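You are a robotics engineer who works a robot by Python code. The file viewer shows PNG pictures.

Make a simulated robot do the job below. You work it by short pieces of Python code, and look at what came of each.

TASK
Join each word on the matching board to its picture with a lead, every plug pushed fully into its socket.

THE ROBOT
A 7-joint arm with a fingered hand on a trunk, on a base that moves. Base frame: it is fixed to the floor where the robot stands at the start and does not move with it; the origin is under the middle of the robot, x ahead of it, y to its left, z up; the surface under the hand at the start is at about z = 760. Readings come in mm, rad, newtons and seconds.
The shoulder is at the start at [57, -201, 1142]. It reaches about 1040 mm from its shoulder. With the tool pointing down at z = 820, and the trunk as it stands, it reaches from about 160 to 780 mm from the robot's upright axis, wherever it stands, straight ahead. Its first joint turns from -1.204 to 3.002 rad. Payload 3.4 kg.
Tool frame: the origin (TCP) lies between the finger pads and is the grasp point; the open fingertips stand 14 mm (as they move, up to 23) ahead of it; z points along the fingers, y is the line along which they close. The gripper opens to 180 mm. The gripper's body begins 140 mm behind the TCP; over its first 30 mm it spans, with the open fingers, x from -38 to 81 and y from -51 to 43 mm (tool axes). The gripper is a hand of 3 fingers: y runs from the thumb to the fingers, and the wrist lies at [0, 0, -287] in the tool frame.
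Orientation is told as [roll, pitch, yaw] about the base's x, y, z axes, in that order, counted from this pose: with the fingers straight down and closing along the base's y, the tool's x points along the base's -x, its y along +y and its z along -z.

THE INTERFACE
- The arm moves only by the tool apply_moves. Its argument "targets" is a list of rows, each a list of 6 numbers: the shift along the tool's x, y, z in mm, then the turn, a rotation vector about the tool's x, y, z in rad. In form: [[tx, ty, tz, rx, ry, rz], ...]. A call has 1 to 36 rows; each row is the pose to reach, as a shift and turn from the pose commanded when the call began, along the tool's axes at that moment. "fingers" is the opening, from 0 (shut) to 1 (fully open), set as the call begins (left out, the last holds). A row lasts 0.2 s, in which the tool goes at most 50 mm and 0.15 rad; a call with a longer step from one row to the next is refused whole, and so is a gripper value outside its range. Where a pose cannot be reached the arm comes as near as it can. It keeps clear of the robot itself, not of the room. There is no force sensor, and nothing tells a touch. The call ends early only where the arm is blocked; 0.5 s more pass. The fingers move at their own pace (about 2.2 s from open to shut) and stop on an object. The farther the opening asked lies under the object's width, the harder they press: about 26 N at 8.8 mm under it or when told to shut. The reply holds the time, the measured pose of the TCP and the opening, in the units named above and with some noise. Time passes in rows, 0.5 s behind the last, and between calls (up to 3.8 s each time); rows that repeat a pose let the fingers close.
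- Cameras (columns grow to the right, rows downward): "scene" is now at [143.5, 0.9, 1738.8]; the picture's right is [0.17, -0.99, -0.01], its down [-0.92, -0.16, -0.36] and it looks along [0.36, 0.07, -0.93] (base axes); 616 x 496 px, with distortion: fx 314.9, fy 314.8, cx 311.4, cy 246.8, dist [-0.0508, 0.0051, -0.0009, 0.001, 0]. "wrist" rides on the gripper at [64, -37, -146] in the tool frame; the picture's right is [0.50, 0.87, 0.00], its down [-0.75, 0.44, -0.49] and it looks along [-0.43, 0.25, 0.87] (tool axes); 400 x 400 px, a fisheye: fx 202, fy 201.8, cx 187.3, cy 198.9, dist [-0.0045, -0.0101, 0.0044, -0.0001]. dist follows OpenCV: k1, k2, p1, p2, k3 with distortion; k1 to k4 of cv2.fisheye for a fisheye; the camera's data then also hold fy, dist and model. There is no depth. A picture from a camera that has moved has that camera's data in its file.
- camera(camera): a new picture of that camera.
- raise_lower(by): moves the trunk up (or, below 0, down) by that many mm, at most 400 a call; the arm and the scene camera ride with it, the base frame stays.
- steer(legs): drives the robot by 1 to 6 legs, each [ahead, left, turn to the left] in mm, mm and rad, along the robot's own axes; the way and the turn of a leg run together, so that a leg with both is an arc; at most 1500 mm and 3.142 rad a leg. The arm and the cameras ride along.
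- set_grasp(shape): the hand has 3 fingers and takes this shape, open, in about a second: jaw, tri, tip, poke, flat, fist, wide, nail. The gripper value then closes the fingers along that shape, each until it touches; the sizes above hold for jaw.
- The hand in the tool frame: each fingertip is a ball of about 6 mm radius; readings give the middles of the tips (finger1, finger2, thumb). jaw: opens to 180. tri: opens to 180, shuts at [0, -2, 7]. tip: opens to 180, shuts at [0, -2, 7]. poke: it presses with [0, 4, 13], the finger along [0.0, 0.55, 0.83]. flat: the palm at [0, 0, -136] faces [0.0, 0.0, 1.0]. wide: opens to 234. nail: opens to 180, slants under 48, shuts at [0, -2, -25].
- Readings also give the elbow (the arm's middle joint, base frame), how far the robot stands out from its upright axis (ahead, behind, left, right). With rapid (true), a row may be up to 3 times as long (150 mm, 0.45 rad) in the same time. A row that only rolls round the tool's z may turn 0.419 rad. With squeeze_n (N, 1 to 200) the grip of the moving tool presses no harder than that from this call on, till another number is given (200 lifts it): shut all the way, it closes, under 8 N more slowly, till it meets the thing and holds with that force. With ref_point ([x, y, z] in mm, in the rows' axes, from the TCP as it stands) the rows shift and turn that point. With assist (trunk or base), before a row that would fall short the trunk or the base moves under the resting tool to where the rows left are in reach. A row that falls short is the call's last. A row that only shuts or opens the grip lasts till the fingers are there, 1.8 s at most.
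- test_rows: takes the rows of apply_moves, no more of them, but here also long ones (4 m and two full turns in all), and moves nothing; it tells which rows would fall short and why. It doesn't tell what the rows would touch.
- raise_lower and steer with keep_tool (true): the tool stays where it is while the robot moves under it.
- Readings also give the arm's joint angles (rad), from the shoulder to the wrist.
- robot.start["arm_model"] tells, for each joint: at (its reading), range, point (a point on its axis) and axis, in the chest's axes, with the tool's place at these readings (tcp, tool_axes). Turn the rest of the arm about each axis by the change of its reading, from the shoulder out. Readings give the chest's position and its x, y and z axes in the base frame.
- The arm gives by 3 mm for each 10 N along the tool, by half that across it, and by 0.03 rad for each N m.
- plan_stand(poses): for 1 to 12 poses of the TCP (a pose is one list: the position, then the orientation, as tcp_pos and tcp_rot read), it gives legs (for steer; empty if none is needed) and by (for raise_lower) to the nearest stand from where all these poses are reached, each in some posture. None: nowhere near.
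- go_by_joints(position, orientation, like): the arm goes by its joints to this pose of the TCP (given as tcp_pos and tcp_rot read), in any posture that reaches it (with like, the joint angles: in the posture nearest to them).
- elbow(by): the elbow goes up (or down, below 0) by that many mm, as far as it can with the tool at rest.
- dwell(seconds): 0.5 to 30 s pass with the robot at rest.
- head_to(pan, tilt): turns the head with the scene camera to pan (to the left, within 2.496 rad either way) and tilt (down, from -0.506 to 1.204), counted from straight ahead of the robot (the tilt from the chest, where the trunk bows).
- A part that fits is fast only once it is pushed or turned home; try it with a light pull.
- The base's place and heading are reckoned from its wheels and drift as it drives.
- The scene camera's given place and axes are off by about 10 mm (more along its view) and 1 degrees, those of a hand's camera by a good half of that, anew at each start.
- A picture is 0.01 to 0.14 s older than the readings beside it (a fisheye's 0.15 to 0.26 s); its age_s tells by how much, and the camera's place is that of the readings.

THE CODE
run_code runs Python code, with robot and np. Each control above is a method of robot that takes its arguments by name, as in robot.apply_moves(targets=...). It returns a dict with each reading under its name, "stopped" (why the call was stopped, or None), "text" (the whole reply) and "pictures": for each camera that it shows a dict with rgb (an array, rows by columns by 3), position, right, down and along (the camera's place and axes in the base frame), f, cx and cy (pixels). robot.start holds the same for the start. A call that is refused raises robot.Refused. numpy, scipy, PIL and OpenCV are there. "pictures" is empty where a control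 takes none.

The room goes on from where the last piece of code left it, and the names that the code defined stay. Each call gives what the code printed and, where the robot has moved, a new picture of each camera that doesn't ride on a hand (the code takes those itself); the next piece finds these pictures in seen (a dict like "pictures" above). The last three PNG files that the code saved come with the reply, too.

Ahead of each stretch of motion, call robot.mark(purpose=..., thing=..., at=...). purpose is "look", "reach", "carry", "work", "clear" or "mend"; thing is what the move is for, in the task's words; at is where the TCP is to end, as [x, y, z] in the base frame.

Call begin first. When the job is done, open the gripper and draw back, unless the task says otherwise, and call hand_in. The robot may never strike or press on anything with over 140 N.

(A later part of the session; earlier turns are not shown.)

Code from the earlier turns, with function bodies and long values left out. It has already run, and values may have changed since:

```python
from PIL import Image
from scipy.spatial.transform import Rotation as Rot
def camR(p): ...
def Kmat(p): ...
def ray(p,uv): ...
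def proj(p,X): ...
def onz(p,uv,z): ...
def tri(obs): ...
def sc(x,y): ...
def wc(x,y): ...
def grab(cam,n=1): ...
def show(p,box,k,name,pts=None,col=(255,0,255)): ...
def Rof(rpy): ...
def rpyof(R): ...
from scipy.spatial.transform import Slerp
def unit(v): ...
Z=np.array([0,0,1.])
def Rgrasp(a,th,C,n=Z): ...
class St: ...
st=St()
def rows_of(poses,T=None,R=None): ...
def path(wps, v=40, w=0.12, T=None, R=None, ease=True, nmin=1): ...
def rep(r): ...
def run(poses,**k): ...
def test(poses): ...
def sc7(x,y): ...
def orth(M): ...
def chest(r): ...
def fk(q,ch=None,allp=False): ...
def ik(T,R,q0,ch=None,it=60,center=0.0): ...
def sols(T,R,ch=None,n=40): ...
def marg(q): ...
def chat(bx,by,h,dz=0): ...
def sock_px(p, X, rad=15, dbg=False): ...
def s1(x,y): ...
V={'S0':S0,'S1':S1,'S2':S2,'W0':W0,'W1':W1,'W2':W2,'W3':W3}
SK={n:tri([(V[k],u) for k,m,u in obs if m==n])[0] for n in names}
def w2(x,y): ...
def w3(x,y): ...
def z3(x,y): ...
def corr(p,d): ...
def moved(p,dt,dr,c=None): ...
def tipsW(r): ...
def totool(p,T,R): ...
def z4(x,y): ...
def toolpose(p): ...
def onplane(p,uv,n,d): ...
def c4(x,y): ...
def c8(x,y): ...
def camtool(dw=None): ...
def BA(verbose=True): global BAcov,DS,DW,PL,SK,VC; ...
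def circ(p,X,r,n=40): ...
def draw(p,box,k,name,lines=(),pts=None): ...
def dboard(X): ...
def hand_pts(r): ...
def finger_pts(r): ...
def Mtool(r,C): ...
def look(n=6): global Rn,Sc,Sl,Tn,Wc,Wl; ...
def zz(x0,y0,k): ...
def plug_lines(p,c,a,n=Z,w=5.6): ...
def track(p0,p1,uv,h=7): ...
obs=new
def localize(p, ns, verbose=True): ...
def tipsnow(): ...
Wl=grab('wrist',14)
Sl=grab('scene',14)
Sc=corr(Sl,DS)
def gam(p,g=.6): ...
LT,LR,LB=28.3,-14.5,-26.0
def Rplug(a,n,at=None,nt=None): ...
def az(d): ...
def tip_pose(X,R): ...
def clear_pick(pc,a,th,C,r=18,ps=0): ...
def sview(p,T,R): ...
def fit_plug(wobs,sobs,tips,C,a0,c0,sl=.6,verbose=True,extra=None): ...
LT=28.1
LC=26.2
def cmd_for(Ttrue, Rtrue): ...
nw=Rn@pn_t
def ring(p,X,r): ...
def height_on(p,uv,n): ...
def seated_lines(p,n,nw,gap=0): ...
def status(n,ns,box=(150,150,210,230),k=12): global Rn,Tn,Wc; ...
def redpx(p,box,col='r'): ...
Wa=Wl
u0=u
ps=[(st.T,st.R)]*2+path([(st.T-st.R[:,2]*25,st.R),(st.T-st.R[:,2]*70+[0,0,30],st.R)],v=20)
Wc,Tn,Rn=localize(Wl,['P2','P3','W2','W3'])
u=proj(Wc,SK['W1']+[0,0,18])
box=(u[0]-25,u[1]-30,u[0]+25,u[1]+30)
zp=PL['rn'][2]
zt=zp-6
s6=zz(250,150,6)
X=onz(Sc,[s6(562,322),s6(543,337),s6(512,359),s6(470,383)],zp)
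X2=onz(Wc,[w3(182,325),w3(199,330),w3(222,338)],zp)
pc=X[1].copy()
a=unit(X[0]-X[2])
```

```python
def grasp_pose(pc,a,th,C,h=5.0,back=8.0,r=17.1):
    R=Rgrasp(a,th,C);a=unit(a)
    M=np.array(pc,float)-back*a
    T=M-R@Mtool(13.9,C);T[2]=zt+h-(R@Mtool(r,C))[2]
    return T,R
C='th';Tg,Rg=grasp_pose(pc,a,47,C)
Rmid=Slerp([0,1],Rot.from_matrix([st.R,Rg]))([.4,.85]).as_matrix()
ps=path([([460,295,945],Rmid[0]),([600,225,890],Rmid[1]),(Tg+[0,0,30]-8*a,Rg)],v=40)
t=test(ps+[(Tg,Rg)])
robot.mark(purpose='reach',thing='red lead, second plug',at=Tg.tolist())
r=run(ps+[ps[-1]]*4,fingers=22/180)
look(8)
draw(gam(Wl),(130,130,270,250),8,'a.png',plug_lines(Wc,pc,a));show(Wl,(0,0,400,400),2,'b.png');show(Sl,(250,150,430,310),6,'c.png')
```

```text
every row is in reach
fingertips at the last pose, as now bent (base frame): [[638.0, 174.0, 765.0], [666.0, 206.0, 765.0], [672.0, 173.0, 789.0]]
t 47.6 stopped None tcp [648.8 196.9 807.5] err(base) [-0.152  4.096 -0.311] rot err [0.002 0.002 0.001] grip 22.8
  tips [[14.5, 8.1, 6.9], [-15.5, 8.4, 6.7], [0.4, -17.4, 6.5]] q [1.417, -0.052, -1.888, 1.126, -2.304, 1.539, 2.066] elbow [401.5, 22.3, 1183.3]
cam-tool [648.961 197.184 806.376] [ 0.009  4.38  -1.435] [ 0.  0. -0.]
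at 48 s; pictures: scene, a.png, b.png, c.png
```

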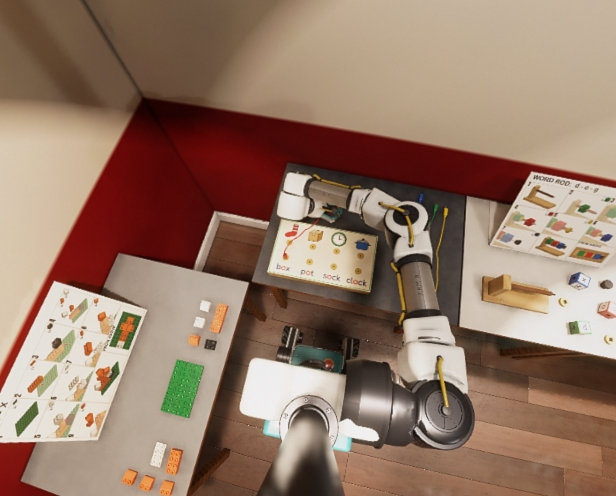

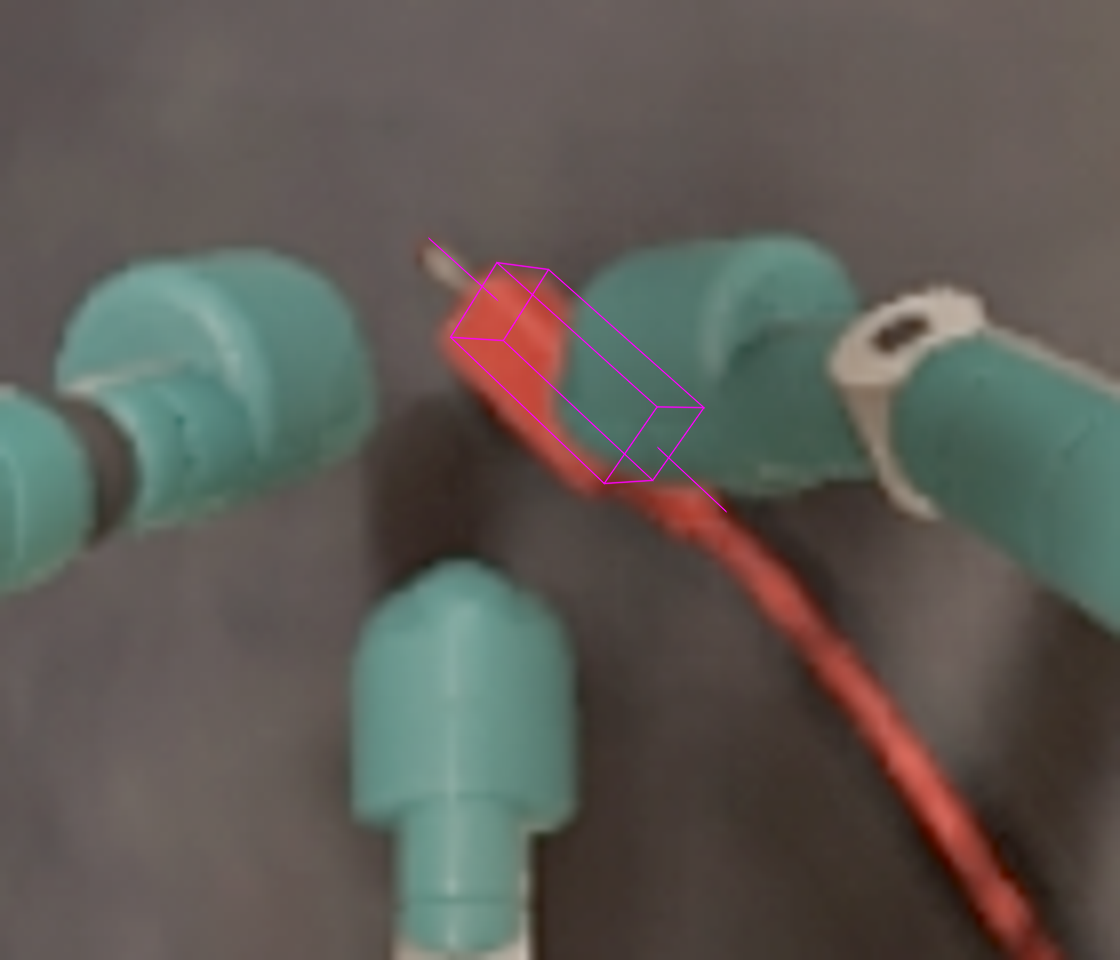

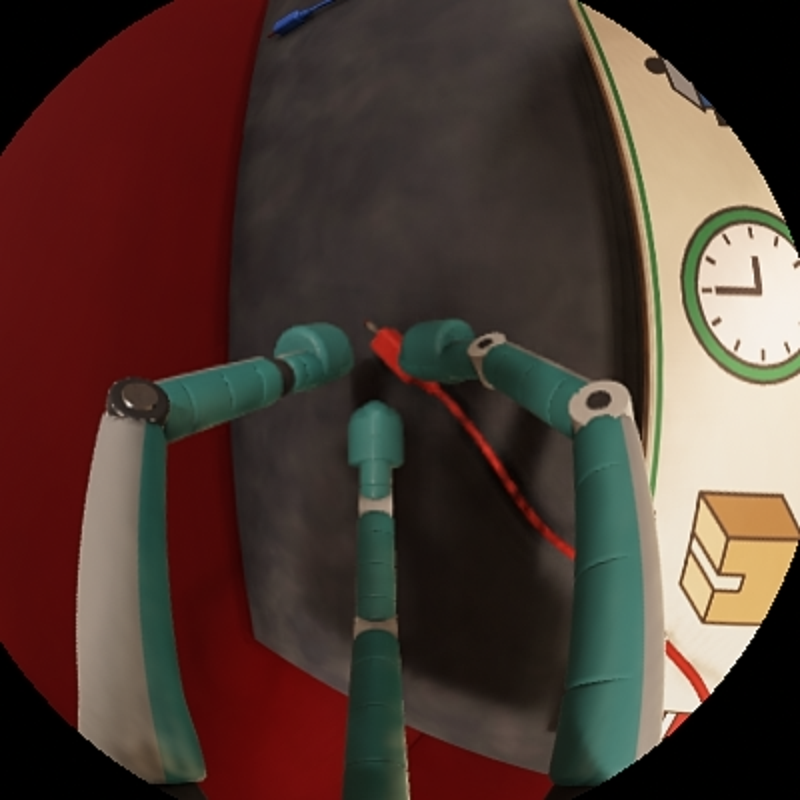

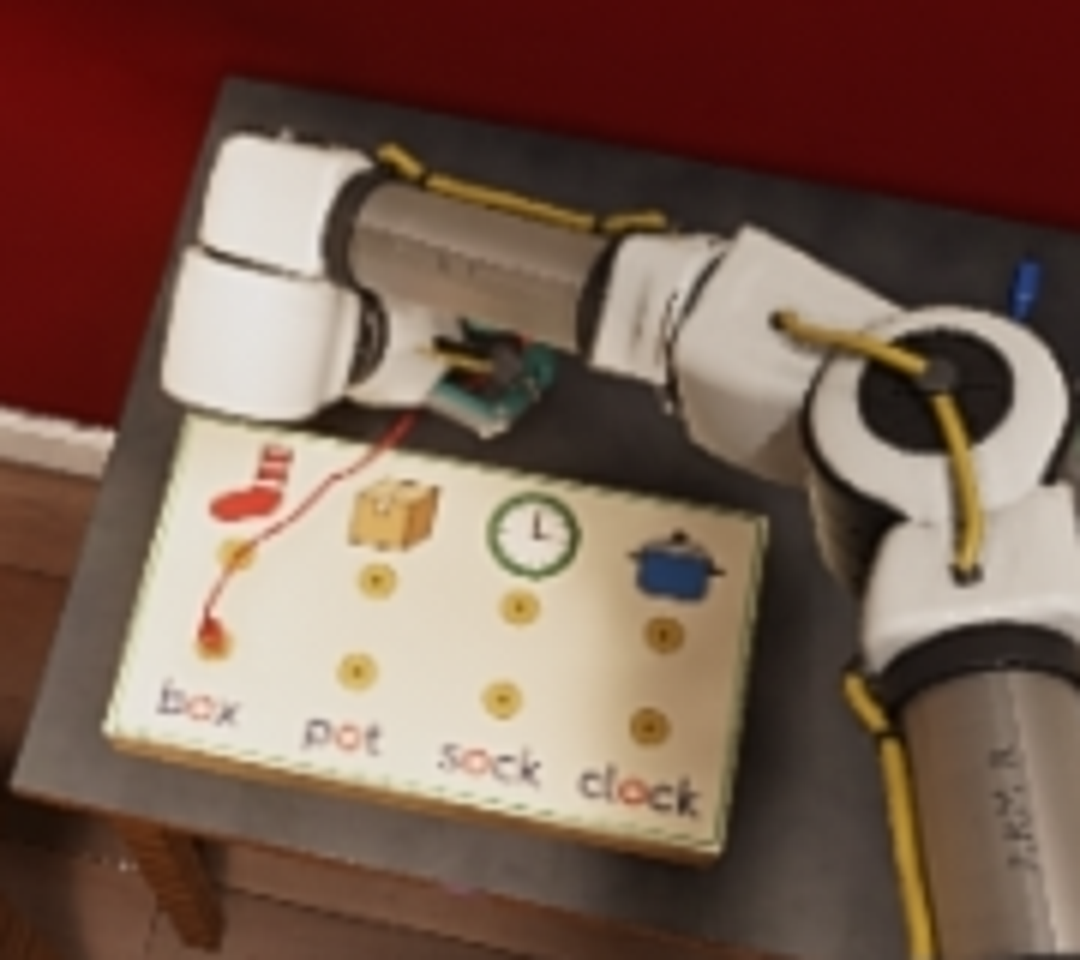

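```python
r=robot.dwell(seconds=0.6);st.last=r;rep(r);print(r['chest position'])
look(8)
draw(gam(Wl),(160,140,240,220),12,'a.png',plug_lines(Wc,pc,a))
```

```text
t 48.2 stopped None tcp [648.8 196.9 807.7] err(base) [-0.152  4.096 -0.111] rot err [0.002 0.002 0.001] grip 22.8
  tips [[14.5, 8.1, 6.9], [-15.5, 8.4, 6.7], [0.4, -17.4, 6.5]] q [1.417, -0.052, -1.888, 1.127, -2.304, 1.539, 2.066] elbow [401.5, 22.3, 1183.3]
[13.2, 172.3, 1262.9]
cam-tool [648.865 197.072 806.579] [-0.087  4.269 -1.232] [ 0.     0.    -0.001]
at 48 s; pictures: scene, a.png
```

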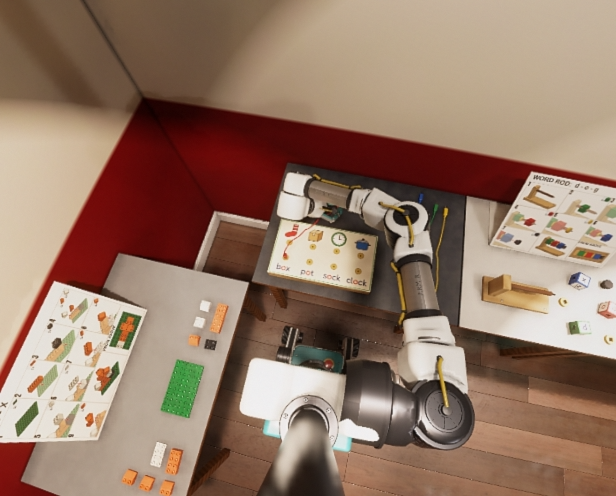

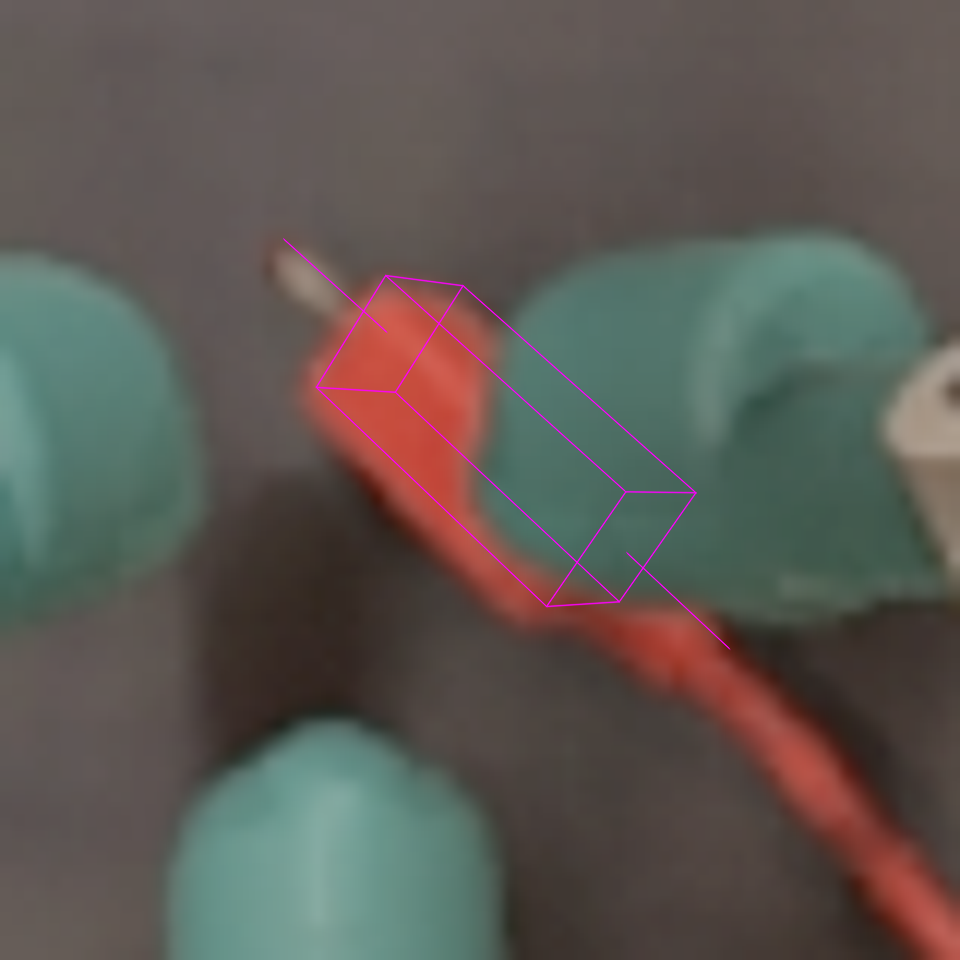

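```python
g12=zz(160,140,12)
def plug_on_table(p,utip,uboot,z=None):
    X=onz(p,[utip,uboot],zp if z is None else z);a=unit(X[0]-X[1]);L=np.linalg.norm(X[0]-X[1])
    c=(X[0]-28.3*a+X[1]+25.6*a)/2;print('plug',c,'az',np.degrees(np.arctan2(a[1],a[0])).round(1),'len',L.round(1));return c,a
pc,a=plug_on_table(Wc,g12(272,252),g12(697,657))
Tg,Rg=grasp_pose(pc,a,47,C)
ps=path([(Tg+[0,-1,14],Rg)],v=7)
r=run(ps+[ps[-1]]*3);print(r['chest position'])
look(6)
draw(gam(Wl),(160,140,240,220),12,'a.png',plug_lines(Wc,pc,a))
```

```text
plug [662.766 183.435 767.714] az -41.7 len 52.8
t 49.7 stopped None tcp [657.5 188.6 791.2] err(base) [ 0.577  0.957 -0.611] rot err [0.001 0.003 0.005] grip 22.8
  tips [[14.5, 8.1, 6.9], [-15.5, 8.4, 6.7], [0.4, -17.4, 6.5]] q [1.391, -0.054, -1.895, 1.077, -2.318, 1.506, 2.054] elbow [399.4, 24.7, 1176.2]
[13.3, 172.3, 1262.9]
cam-tool [657.588 188.747 790.128] [ 0.665  1.104 -1.683] [0.002 0.004 0.004]
at 50 s; pictures: scene, a.png
```

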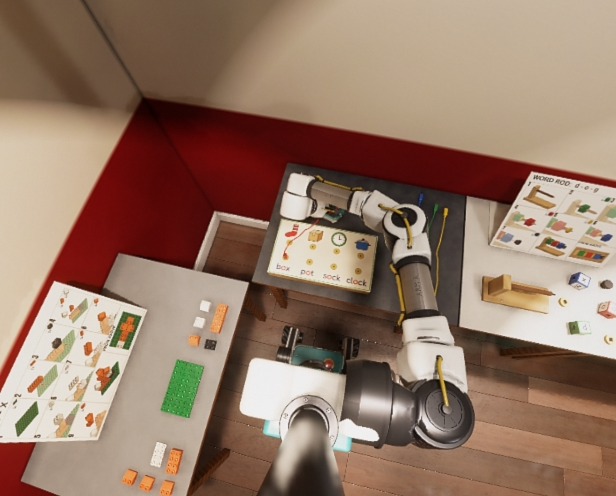

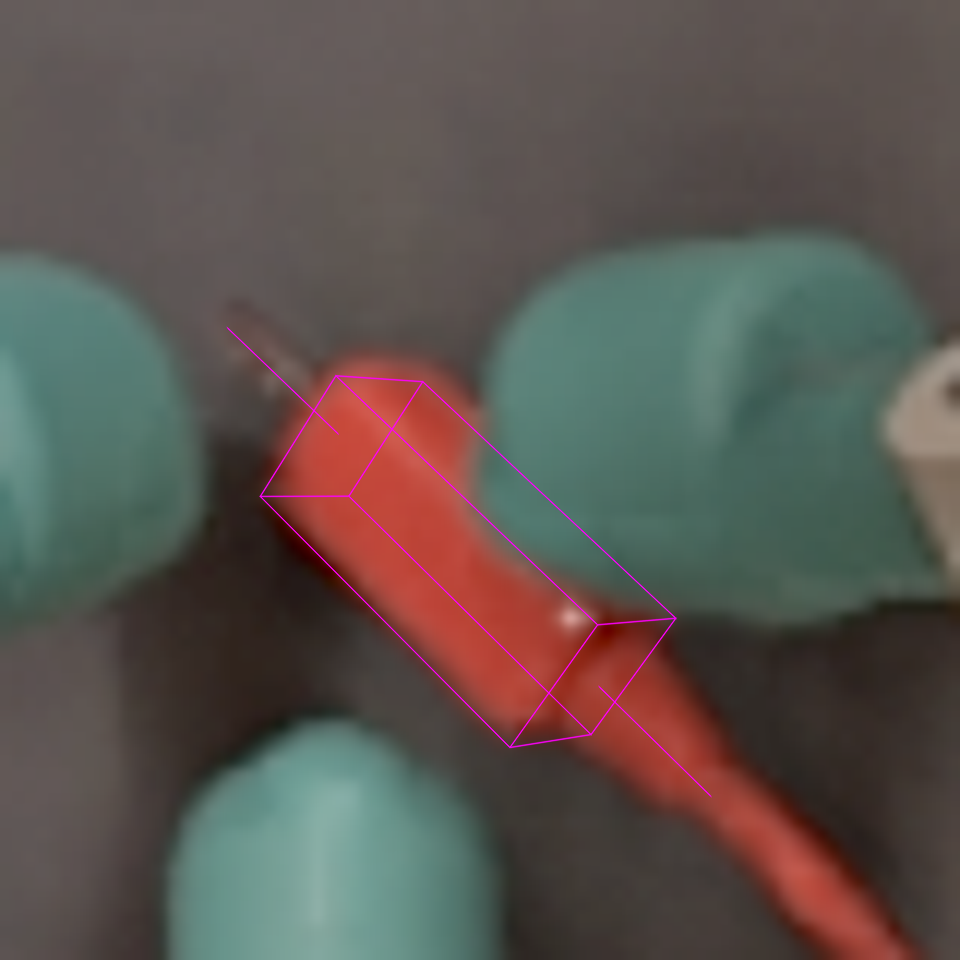

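```python
pc2,a2=plug_on_table(Wc,g12(228,308),g12(705,780))
pc=(pc+pc2)/2;a=unit(a+a2)
Tg,Rg=grasp_pose(pc,a,47,C,h=5.5);print(Tg,st.T)
ps=path([(Tg-[.5,.8,0],Rg)],v=5)
r=run(ps+[ps[-1]]*1)
look(4);Wq=Wl;tq=r['fingertips'];print(Tn+np.array(r['fingertips'])@Rn.T)
draw(gam(Wl),(160,140,240,220),12,'b.png',plug_lines(Wc,pc,a)+[circ(camtool(),np.array(X),5.5) for X in r['fingertips']])
```

```text
plug [662.673 182.32  767.714] az -42.5 len 54.0
[656.91  188.123 778.311] [656.923 187.643 791.811]
t 50.8 stopped None tcp [657.5 188.  777.9] err(base) [ 1.09   0.677 -0.411] rot err [0.004 0.003 0.005] grip 22.8
  tips [[14.5, 8.1, 6.9], [-15.5, 8.4, 6.7], [0.4, -17.4, 6.5]] q [1.368, -0.063, -1.901, 1.044, -2.328, 1.491, 2.056] elbow [396.3, 29.2, 1165.2]
cam-tool [656.606 187.627 778.215] [ 0.196  0.304 -0.096] [0.001 0.003 0.003]
[[645.988 177.655 767.666]
 [665.753 200.227 767.572]
 [669.134 175.867 785.282]]
at 51 s; pictures: scene, b.png
```

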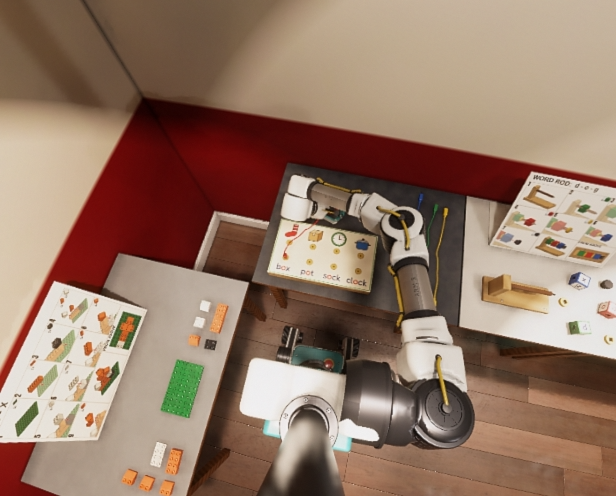

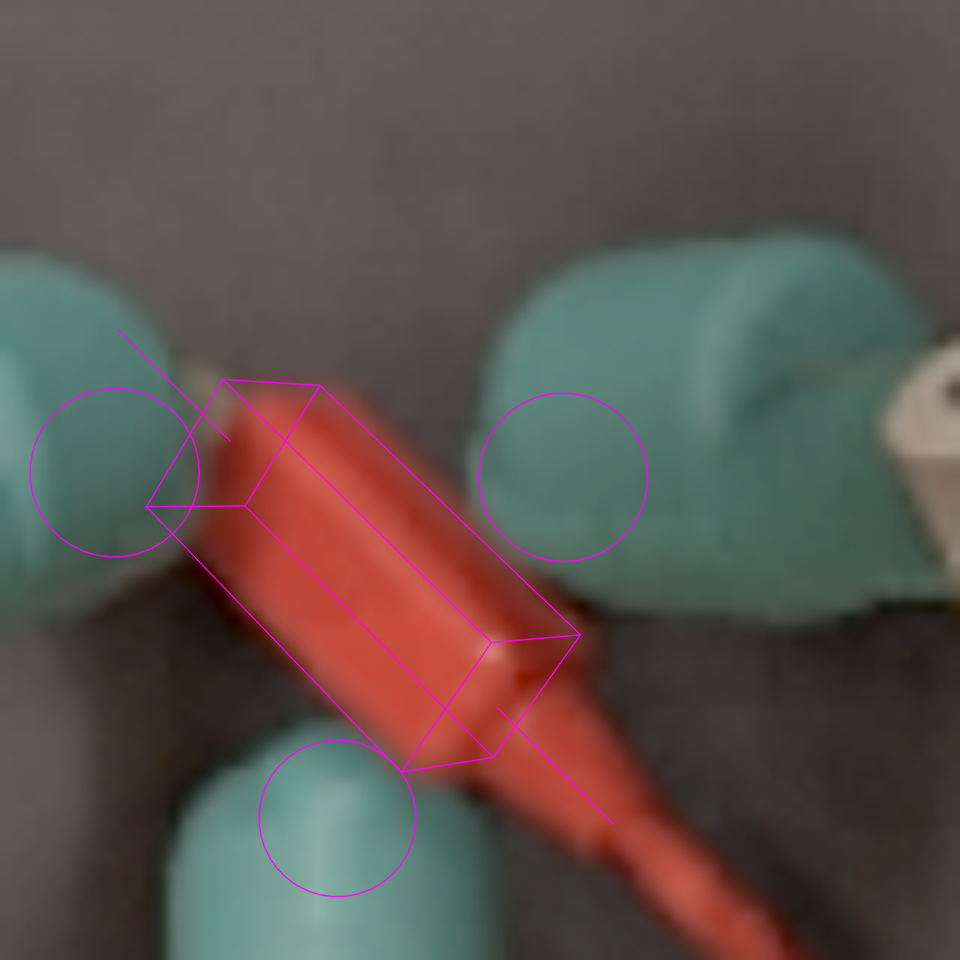

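```python
r=run([(st.T+[0,0,-.7],st.R)]*2,fingers=0)
look(4);Wpre=Wl;Wcpre=Wc;Tpre,Rpre=Tn,Rn;tpre=r['fingertips'];print(Tn+np.array(r['fingertips'])@Rn.T)
robot.mark(purpose='carry',thing='red lead, second plug to the picture of the box',at=(SK['P2']+[0,0,36]).tolist())
ps=path([(st.T+[0,0,18]-2*a,st.R),(st.T+[0,0,65]-35*a,st.R)],v=12)
r=run(ps+[ps[-1]]*3)
look(12)
Image.fromarray(np.hstack([show(gam(Wpre),(160,155,220,230),12,None),show(gam(Wl),(160,155,220,230),12,None)])).save('a.png');show(Sl,(250,150,430,310),6,'c.png');show(Wl,(0,0,400,400),2,'b.png')
```

```text
t 52.4 stopped None tcp [657.4 188.4 777.9] err(base) [0.99  1.077 0.289] rot err [0.    0.    0.003] grip 7.9
  tips [[11.0, 5.2, 6.9], [-11.0, 4.8, 7.1], [0.3, -5.0, 5.9]] q [1.368, -0.065, -1.901, 1.044, -2.33, 1.491, 2.056] elbow [397.9, 26.1, 1163.4]
cam-tool [656.422 187.962 778.173] [0.012 0.639 0.562] [0.001 0.001 0.004]
[[649.746 179.171 769.582]
 [664.743 195.274 769.701]
 [661.943 182.615 777.258]]
t 55.2 stopped None tcp [632.  211.2 843.1] err(base) [1.566 0.419 0.489] rot err [0.002 0.001 0.004] grip 5.5
  tips [[9.1, 4.7, 6.8], [-10.5, 5.1, 7.0], [-0.2, 2.3, 3.0]] q [1.47, -0.065, -1.873, 1.189, -2.25, 1.611, 2.101] elbow [405.0, 24.4, 1206.1]
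cam-tool [631.127 211.203 841.529] [ 0.693  0.422 -1.082] [0.004 0.003 0.004]
at 55 s; pictures: scene, a.png, c.png, b.png
```

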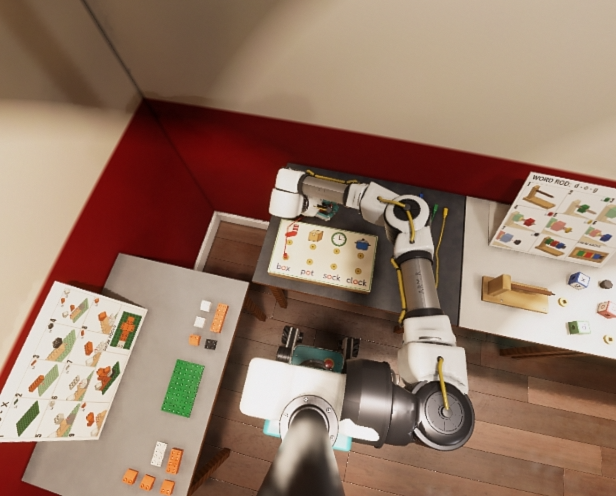

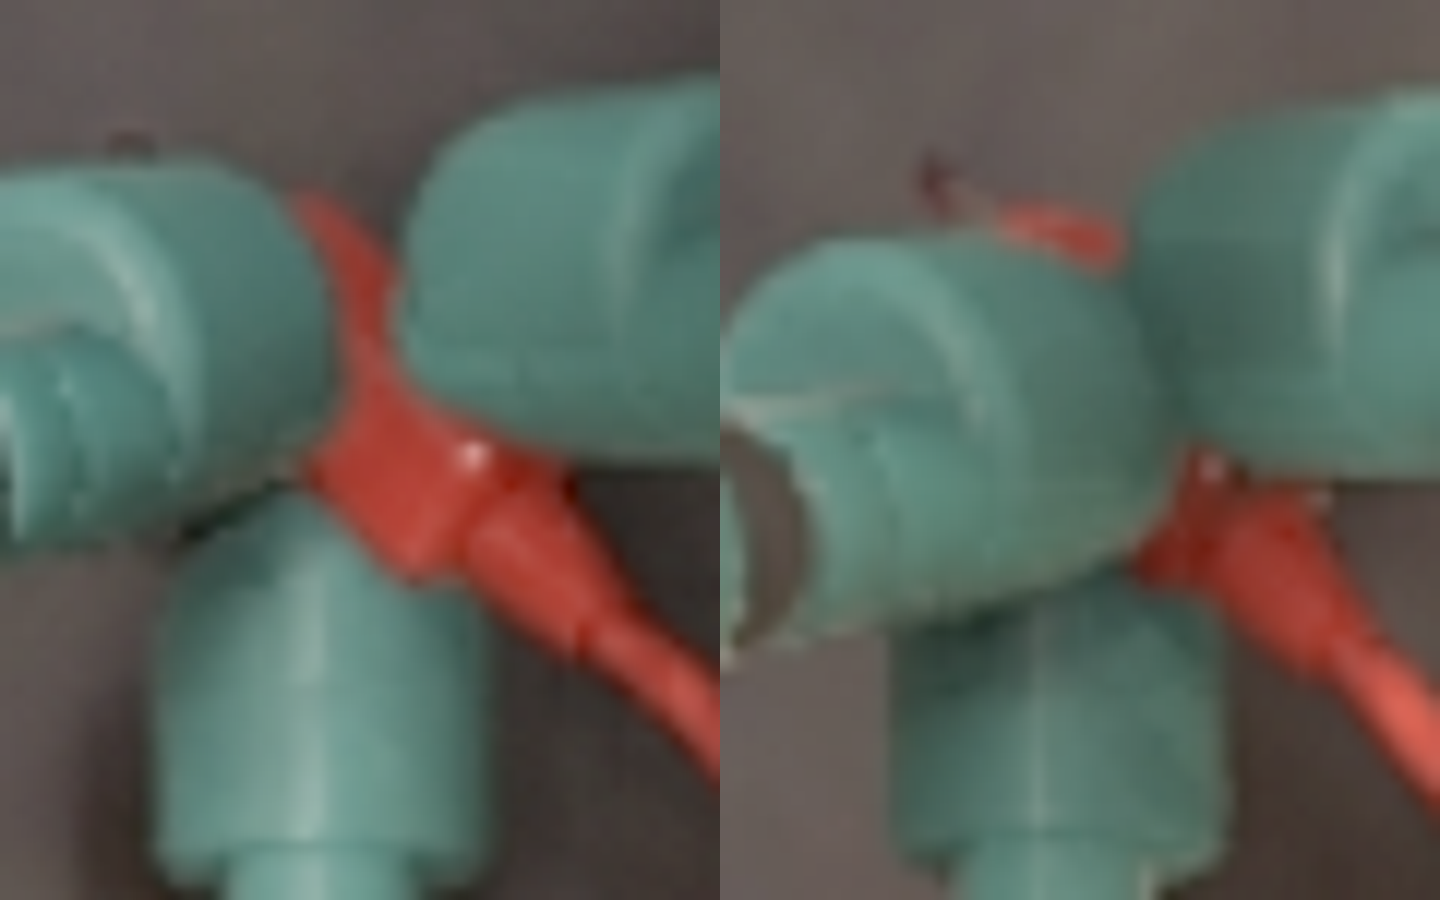

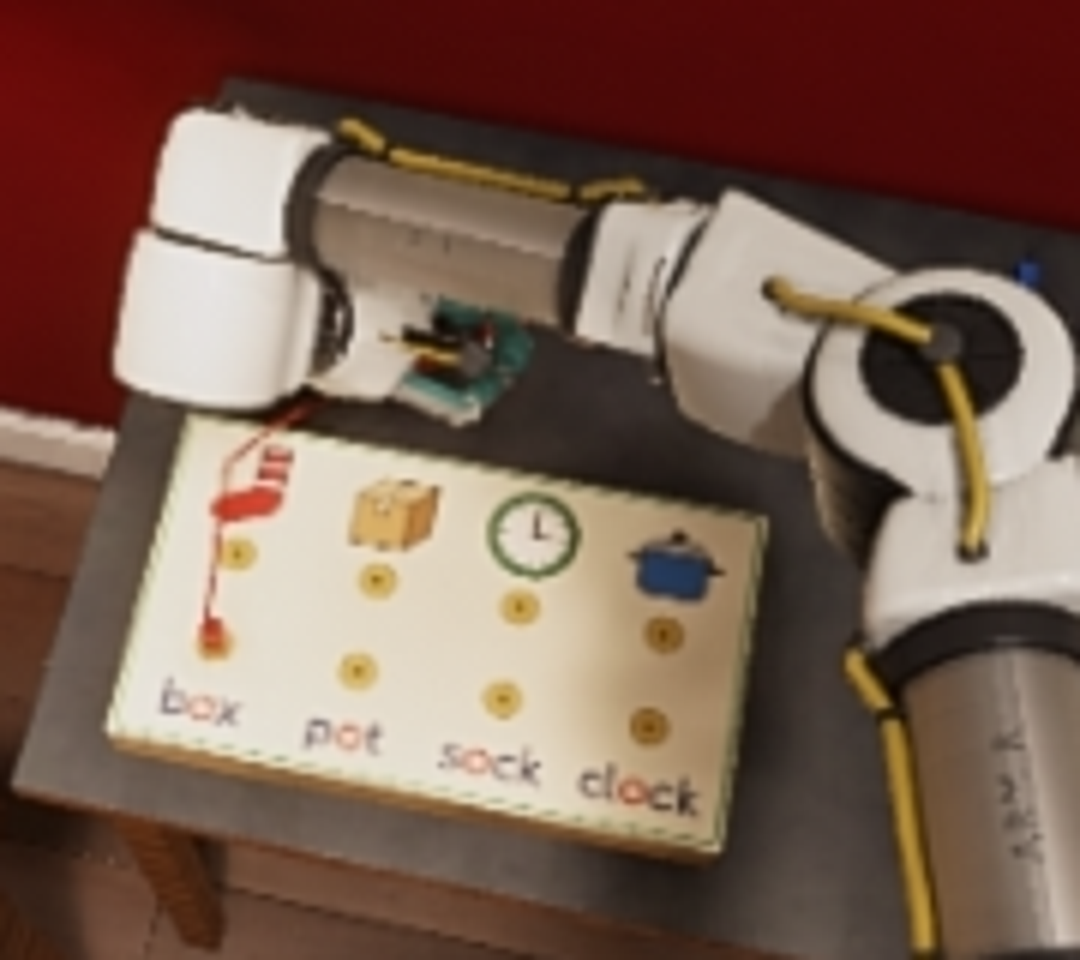

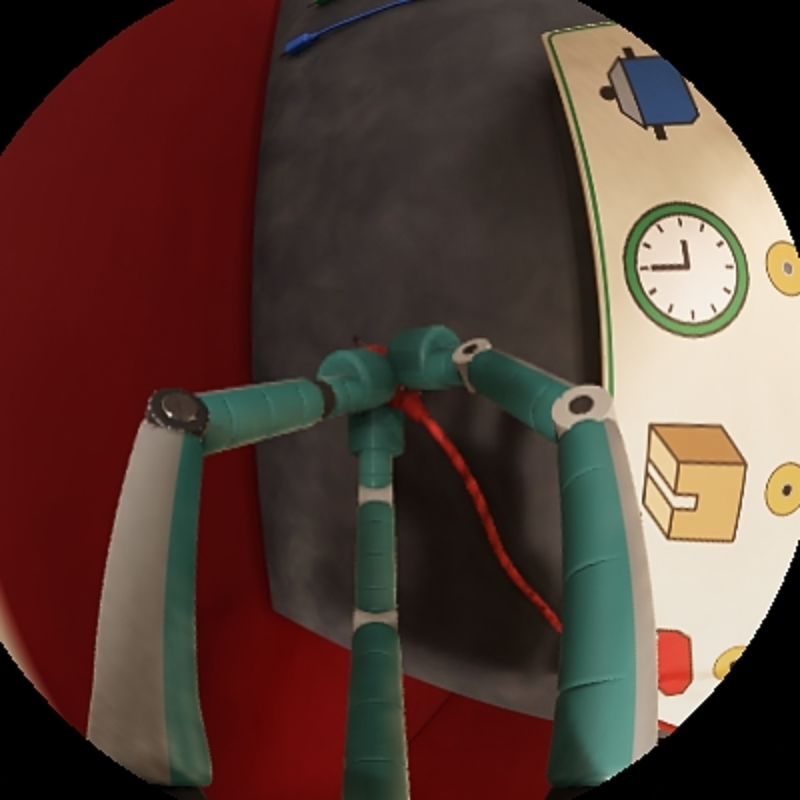

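```python
k12=zz(160,155,12)
ex_=lambda c,a,n,M:[((M-c)@n-5)/1.5]
pc_t,pa_t,pn_t=fit_plug([(LC,k12(222,184),.6),(LB,k12(626,652),.5),(LR,k12(525,535),1.0)],[],r['fingertips'],C,st.R.T@a,np.array([0,8,12.]),extra=ex_)
print(Rn@pa_t)
# on the table, before the lift
c_,a_=plug_on_table(Wcpre,k12(112,135),k12(603,635));print(Rpre.T@(c_-Tpre),Rpre.T@a_)
Image.fromarray(np.hstack([show(gam(Wl),(165,160,220,220),14,None),draw(gam(Wl),(165,160,220,220),14,None,plug_lines(camtool(),pc_t,pa_t,pn_t))])).save('a.png')
```

```text
c [-0.465  5.447 15.102] a [-0.002 -0.608  0.794] theta 37.5 skew 0.1 tip [ -0.533 -11.643  37.408] sd [0.642 0.662 1.056] res [-0.  -0.1  0.1 -0.1  0.1  0.   0.   0.2  0.   0.3]
pinch along,up -6.2 5.4 C along,up -7.7 9.9 AB 19.6
[ 0.735 -0.656 -0.17 ]
plug [662.962 182.549 767.714] az -42.6 len 54.4
[-0.333  0.911 13.435] [ 0.014 -0.732  0.681]
at 55 s; pictures: a.png
```

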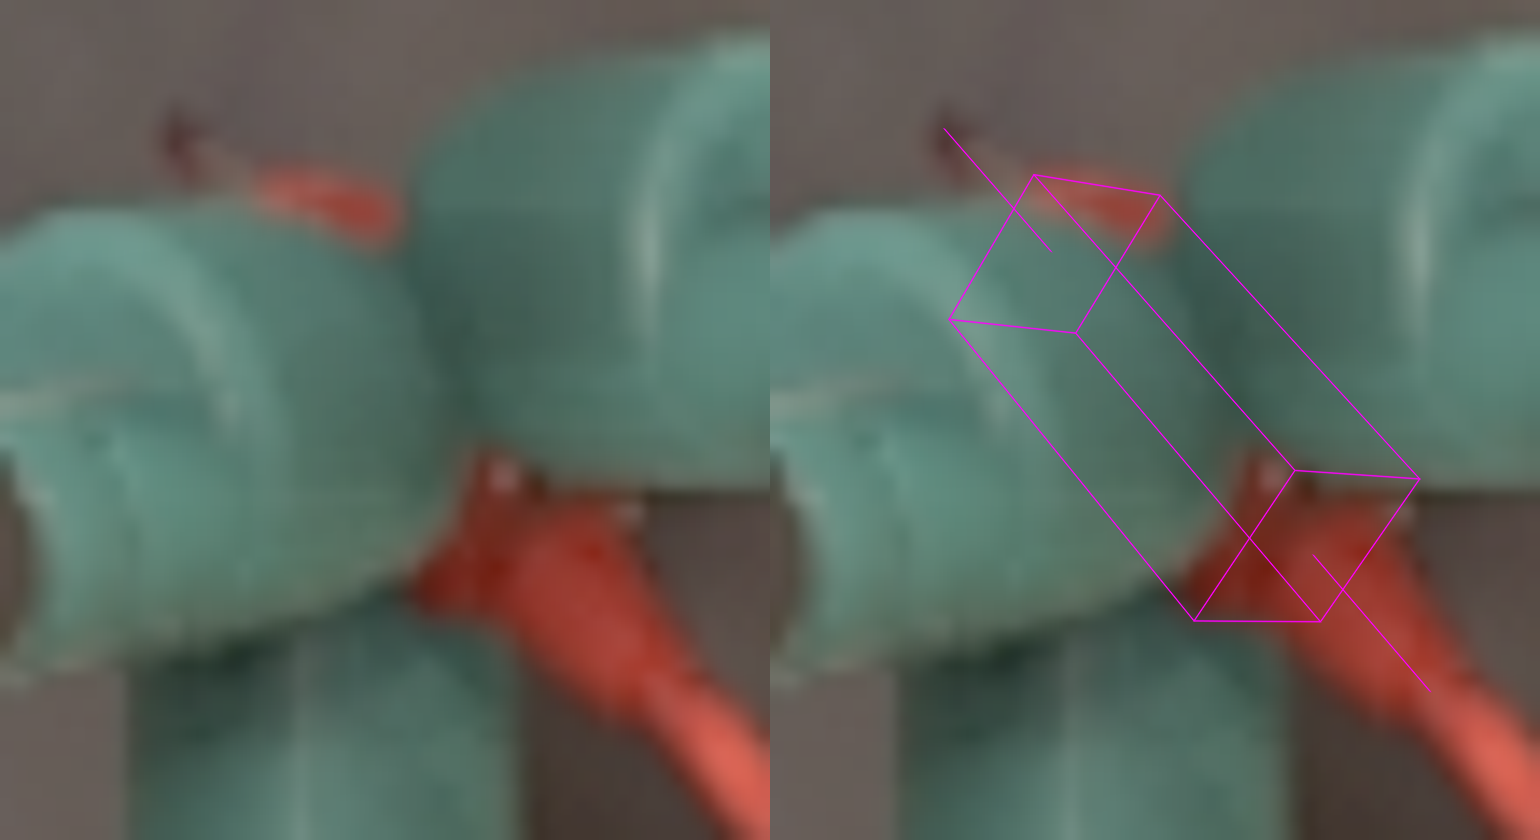

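```python
Rv=Rplug(-Z,az(-62))
Rh=Slerp([0,1],Rot.from_matrix([st.R,Rv]))(.65).as_matrix()
ps=path([tip_pose([550,225,845],Rh),tip_pose([478,252,832],Rv),tip_pose(SK['P2']+[0,0,18],Rv)],v=25,w=.11)
print(len(ps));t=test(ps+[tip_pose(SK['P2']-[0,0,20],Rv)])
if 'every row' in t['text']:
    r=run(ps+[ps[-1]]*4)
    look(10)
    Image.fromarray(np.hstack([show(gam(Wl),(145,140,220,220),10,None),draw(gam(Wl),(145,140,220,220),10,None,plug_lines(camtool(),pc_t,pa_t,pn_t))])).save('a.png');show(Sl,(250,150,430,310),6,'c.png');show(Wl,(0,0,400,400),3,'b.png')
```

```text
15
every row is in reach
fingertips at the last pose, as now bent (base frame): [[461.0, 246.0, 814.0], [478.0, 255.0, 814.0], [471.0, 246.0, 815.0]]
t 59.1 stopped None tcp [473.  240.9 853. ] err(base) [ 0.067 -1.844 -1.504] rot err [-0.001 -0.002 -0.001] grip 3.2
  tips [[8.8, 5.9, 7.0], [-8.9, 6.6, 7.1], [0.0, 2.4, 4.6]] q [1.052, 0.52, -1.299, 1.41, -1.403, 1.274, 1.826] elbow [331.3, -191.7, 1092.0]
cam-tool [473.812 241.464 852.68 ] [ 0.879 -1.28  -1.824] [-0.002 -0.001 -0.002]
at 59 s; pictures: scene, a.png, c.png, b.png
```

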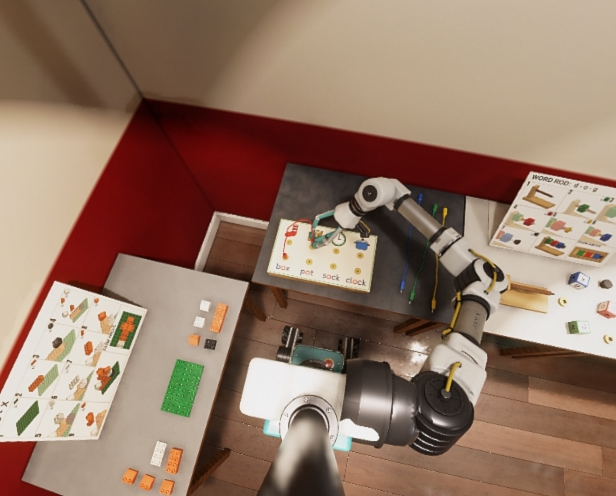

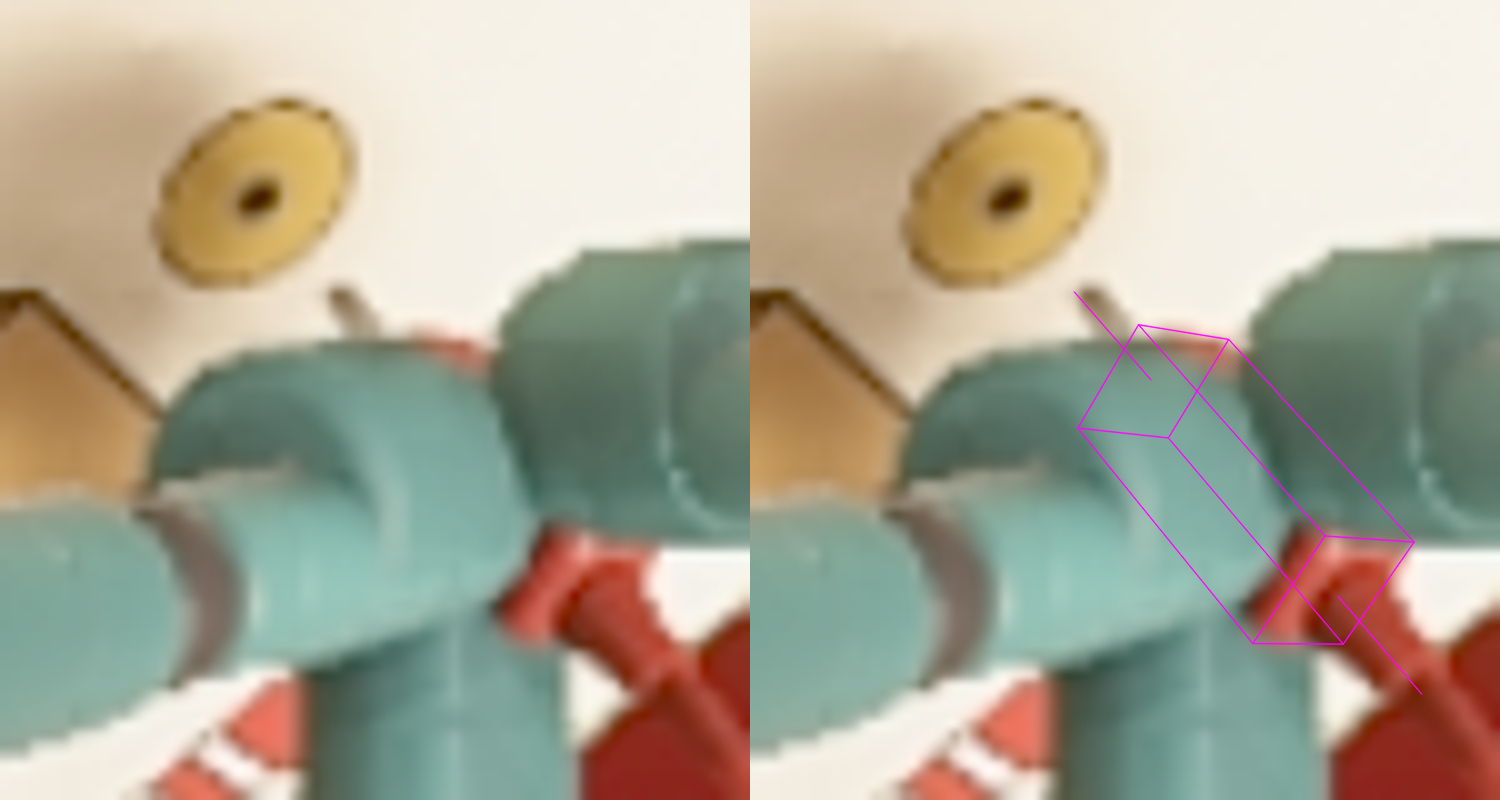

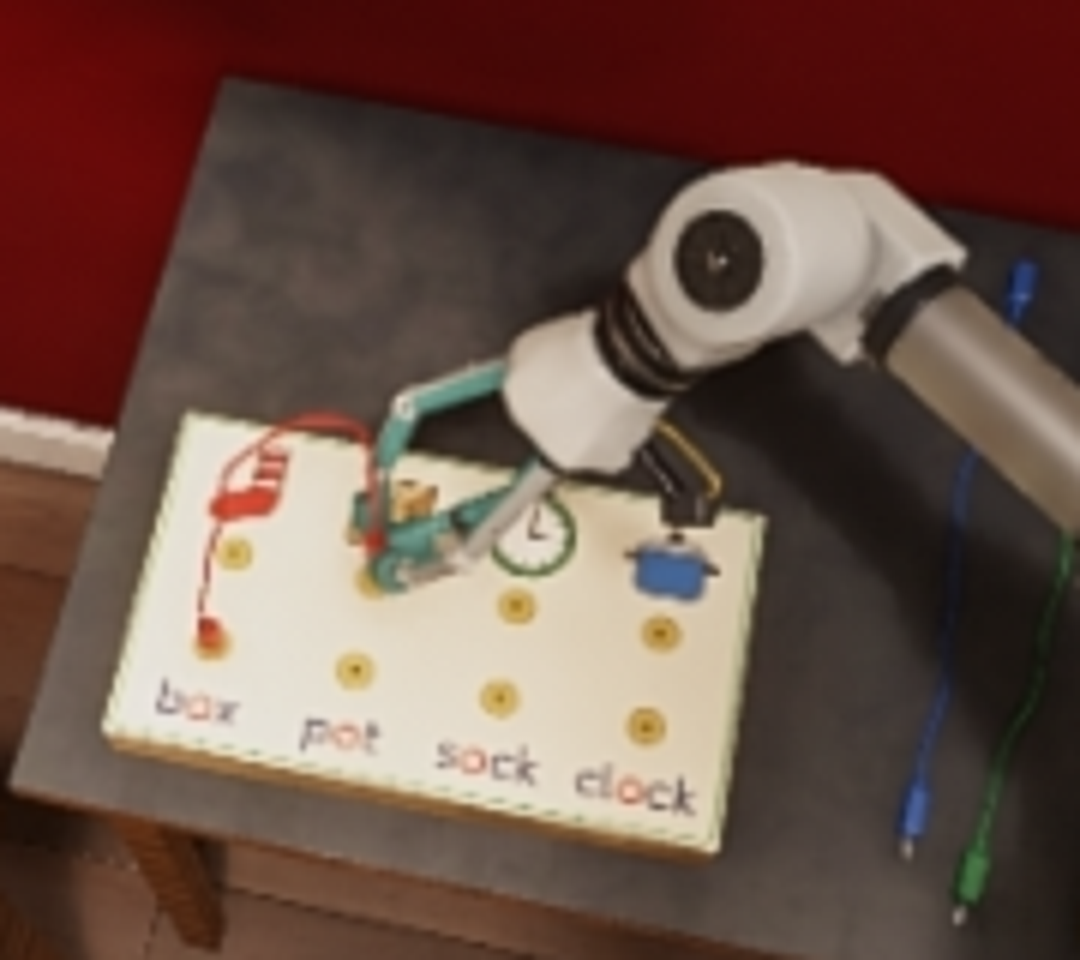

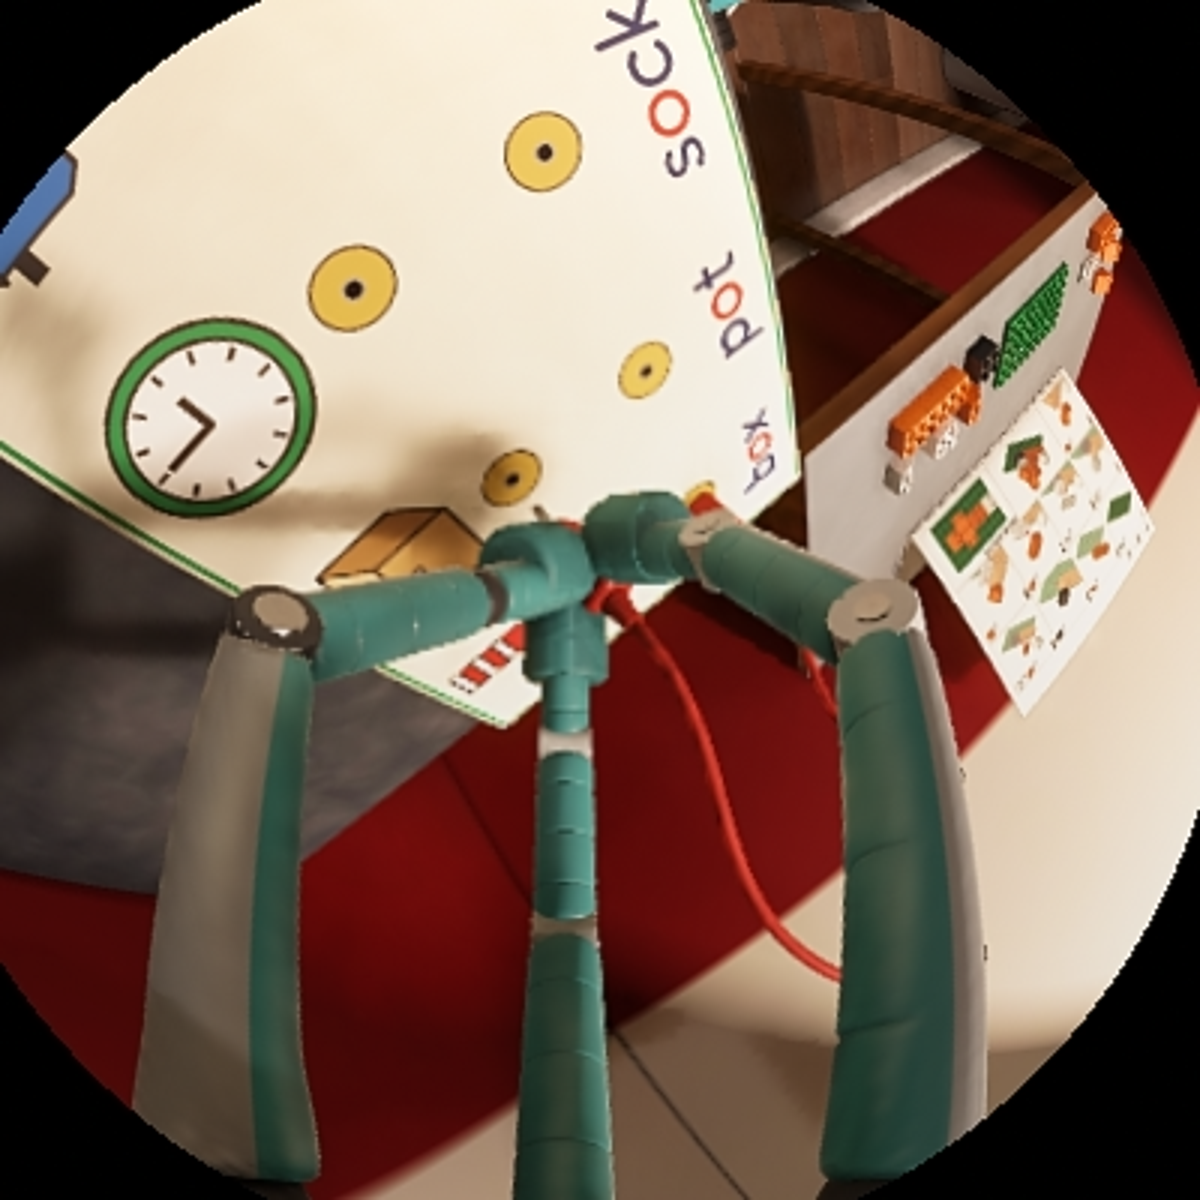

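```python
V['W7']=Wl
for n in ['P2','P3','W2','W3']:
    u=sock_px(Wc,SK[n]);obs.append(('W7',n,u))
BA(False);print(DW,SK['P2'])
Wc,Tn,Rn=localize(Wl,['P2','P3','W2','W3']);print(Tn-st.T)
k10=zz(145,140,10)
tipsavg=(np.array(r['fingertips'])+np.array([[9.1,4.7,6.8],[-10.5,5.1,7.0],[-0.2,2.3,3.0]]))/2
pc_t,pa_t,pn_t=fit_plug([(LC,k10(345,302),.4),(LB,k10(668,682),.5),(LR,k10(585,590),1.0)],[],tipsavg,C,pa_t,pc_t,extra=ex_)
tip=Tn+Rn@(pc_t+LT*pa_t);print('tip',tip-SK['P2'],'axis',Rn@pa_t)
def hover(n,h=3,rel=.3):
    global Rv,nw
    nw=Rn@pn_t;Rv=Rplug(-Z,nw);T,R=tip_pose(SK[n]+[0,0,h],Rv)
    return T-rel*(Tn-st.T),(st.R@Rn.T)@R
def hoverlook(n,ns):
    global Wc,Tn,Rn,tip
    look(10);Wc,Tn,Rn=localize(Wl,ns)
    tip=Tn+Rn@(pc_t+LT*pa_t);print('off',Tn-st.T,'tip',tip-SK[n],'axis',Rn@pa_t)
    u=proj(Wc,SK[n]);box=(round(u[0])-20,round(u[1])-17,round(u[0])+20,round(u[1])+23);print('box',box)
    Image.fromarray(np.hstack([show(gam(Wl),box,18,None),draw(gam(Wl),box,18,None,[ring(Wc,SK[n],10.7),ring(Wc,SK[n],2.2),circ(camtool(),pc_t+LC*pa_t,1.9)])])).save('a.png')
robot.mark(purpose='work',thing='red lead, second plug into the socket of the box picture',at=tip_pose(SK['P2']-[0,0,13],Rv)[0].tolist())
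ps=path([hover('P2')],v=6)
r=run(ps+[ps[-1]]*3)
hoverlook('P2',['P3','W2','W3'])
```

```text
[ 0.168 -4.346  8.495 -0.009 -0.005  0.   ] [467.32 254.98 799.68]
loc [ 0.059  0.078  0.177  0.001 -0.     0.   ] [ 0.17  0.02 -0.04 -0.09 -0.03  0.05 -0.06  0.04]
[ 0.938 -1.202 -1.646]
c [-0.225  5.648 16.075] a [-0.012 -0.576  0.817] theta 35.2 skew -0.1 tip [ -0.564 -10.55   39.034] sd [0.516 0.474 1.048] res [ 0.  -0.   0.1 -0.1  0.2  0.2 -0.3  0.1 -0.   0.2]
pinch along,up -7.4 5.3 C along,up -8.1 9.8 AB 18.7
tip [ 0.144  0.478 15.753] axis [-0.008  0.039 -0.999]
t 60.6 stopped None tcp [472.9 244.2 840.6] err(base) [-0.265  1.317 -0.555] rot err [ 0.003  0.001 -0.   ] grip 3.2
  tips [[8.8, 5.9, 7.0], [-8.9, 6.6, 7.1], [0.0, 2.4, 4.6]] q [1.058, 0.501, -1.319, 1.395, -1.431, 1.272, 1.841] elbow [333.6, -186.0, 1089.6]
cam-tool [473.804 243.471 838.694] [ 0.639  0.588 -2.461] [ 0.003  0.003 -0.003]
loc [ 0.104 -0.013  1.194  0.     0.     0.001] [-0.02 -0.    0.08  0.01 -0.03  0.01]
off [ 0.742  0.574 -1.267] tip [0.297 1.115 2.313] axis [-0.004  0.005 -1.   ]
box (157, 149, 197, 189)
at 61 s; pictures: scene, a.png
```

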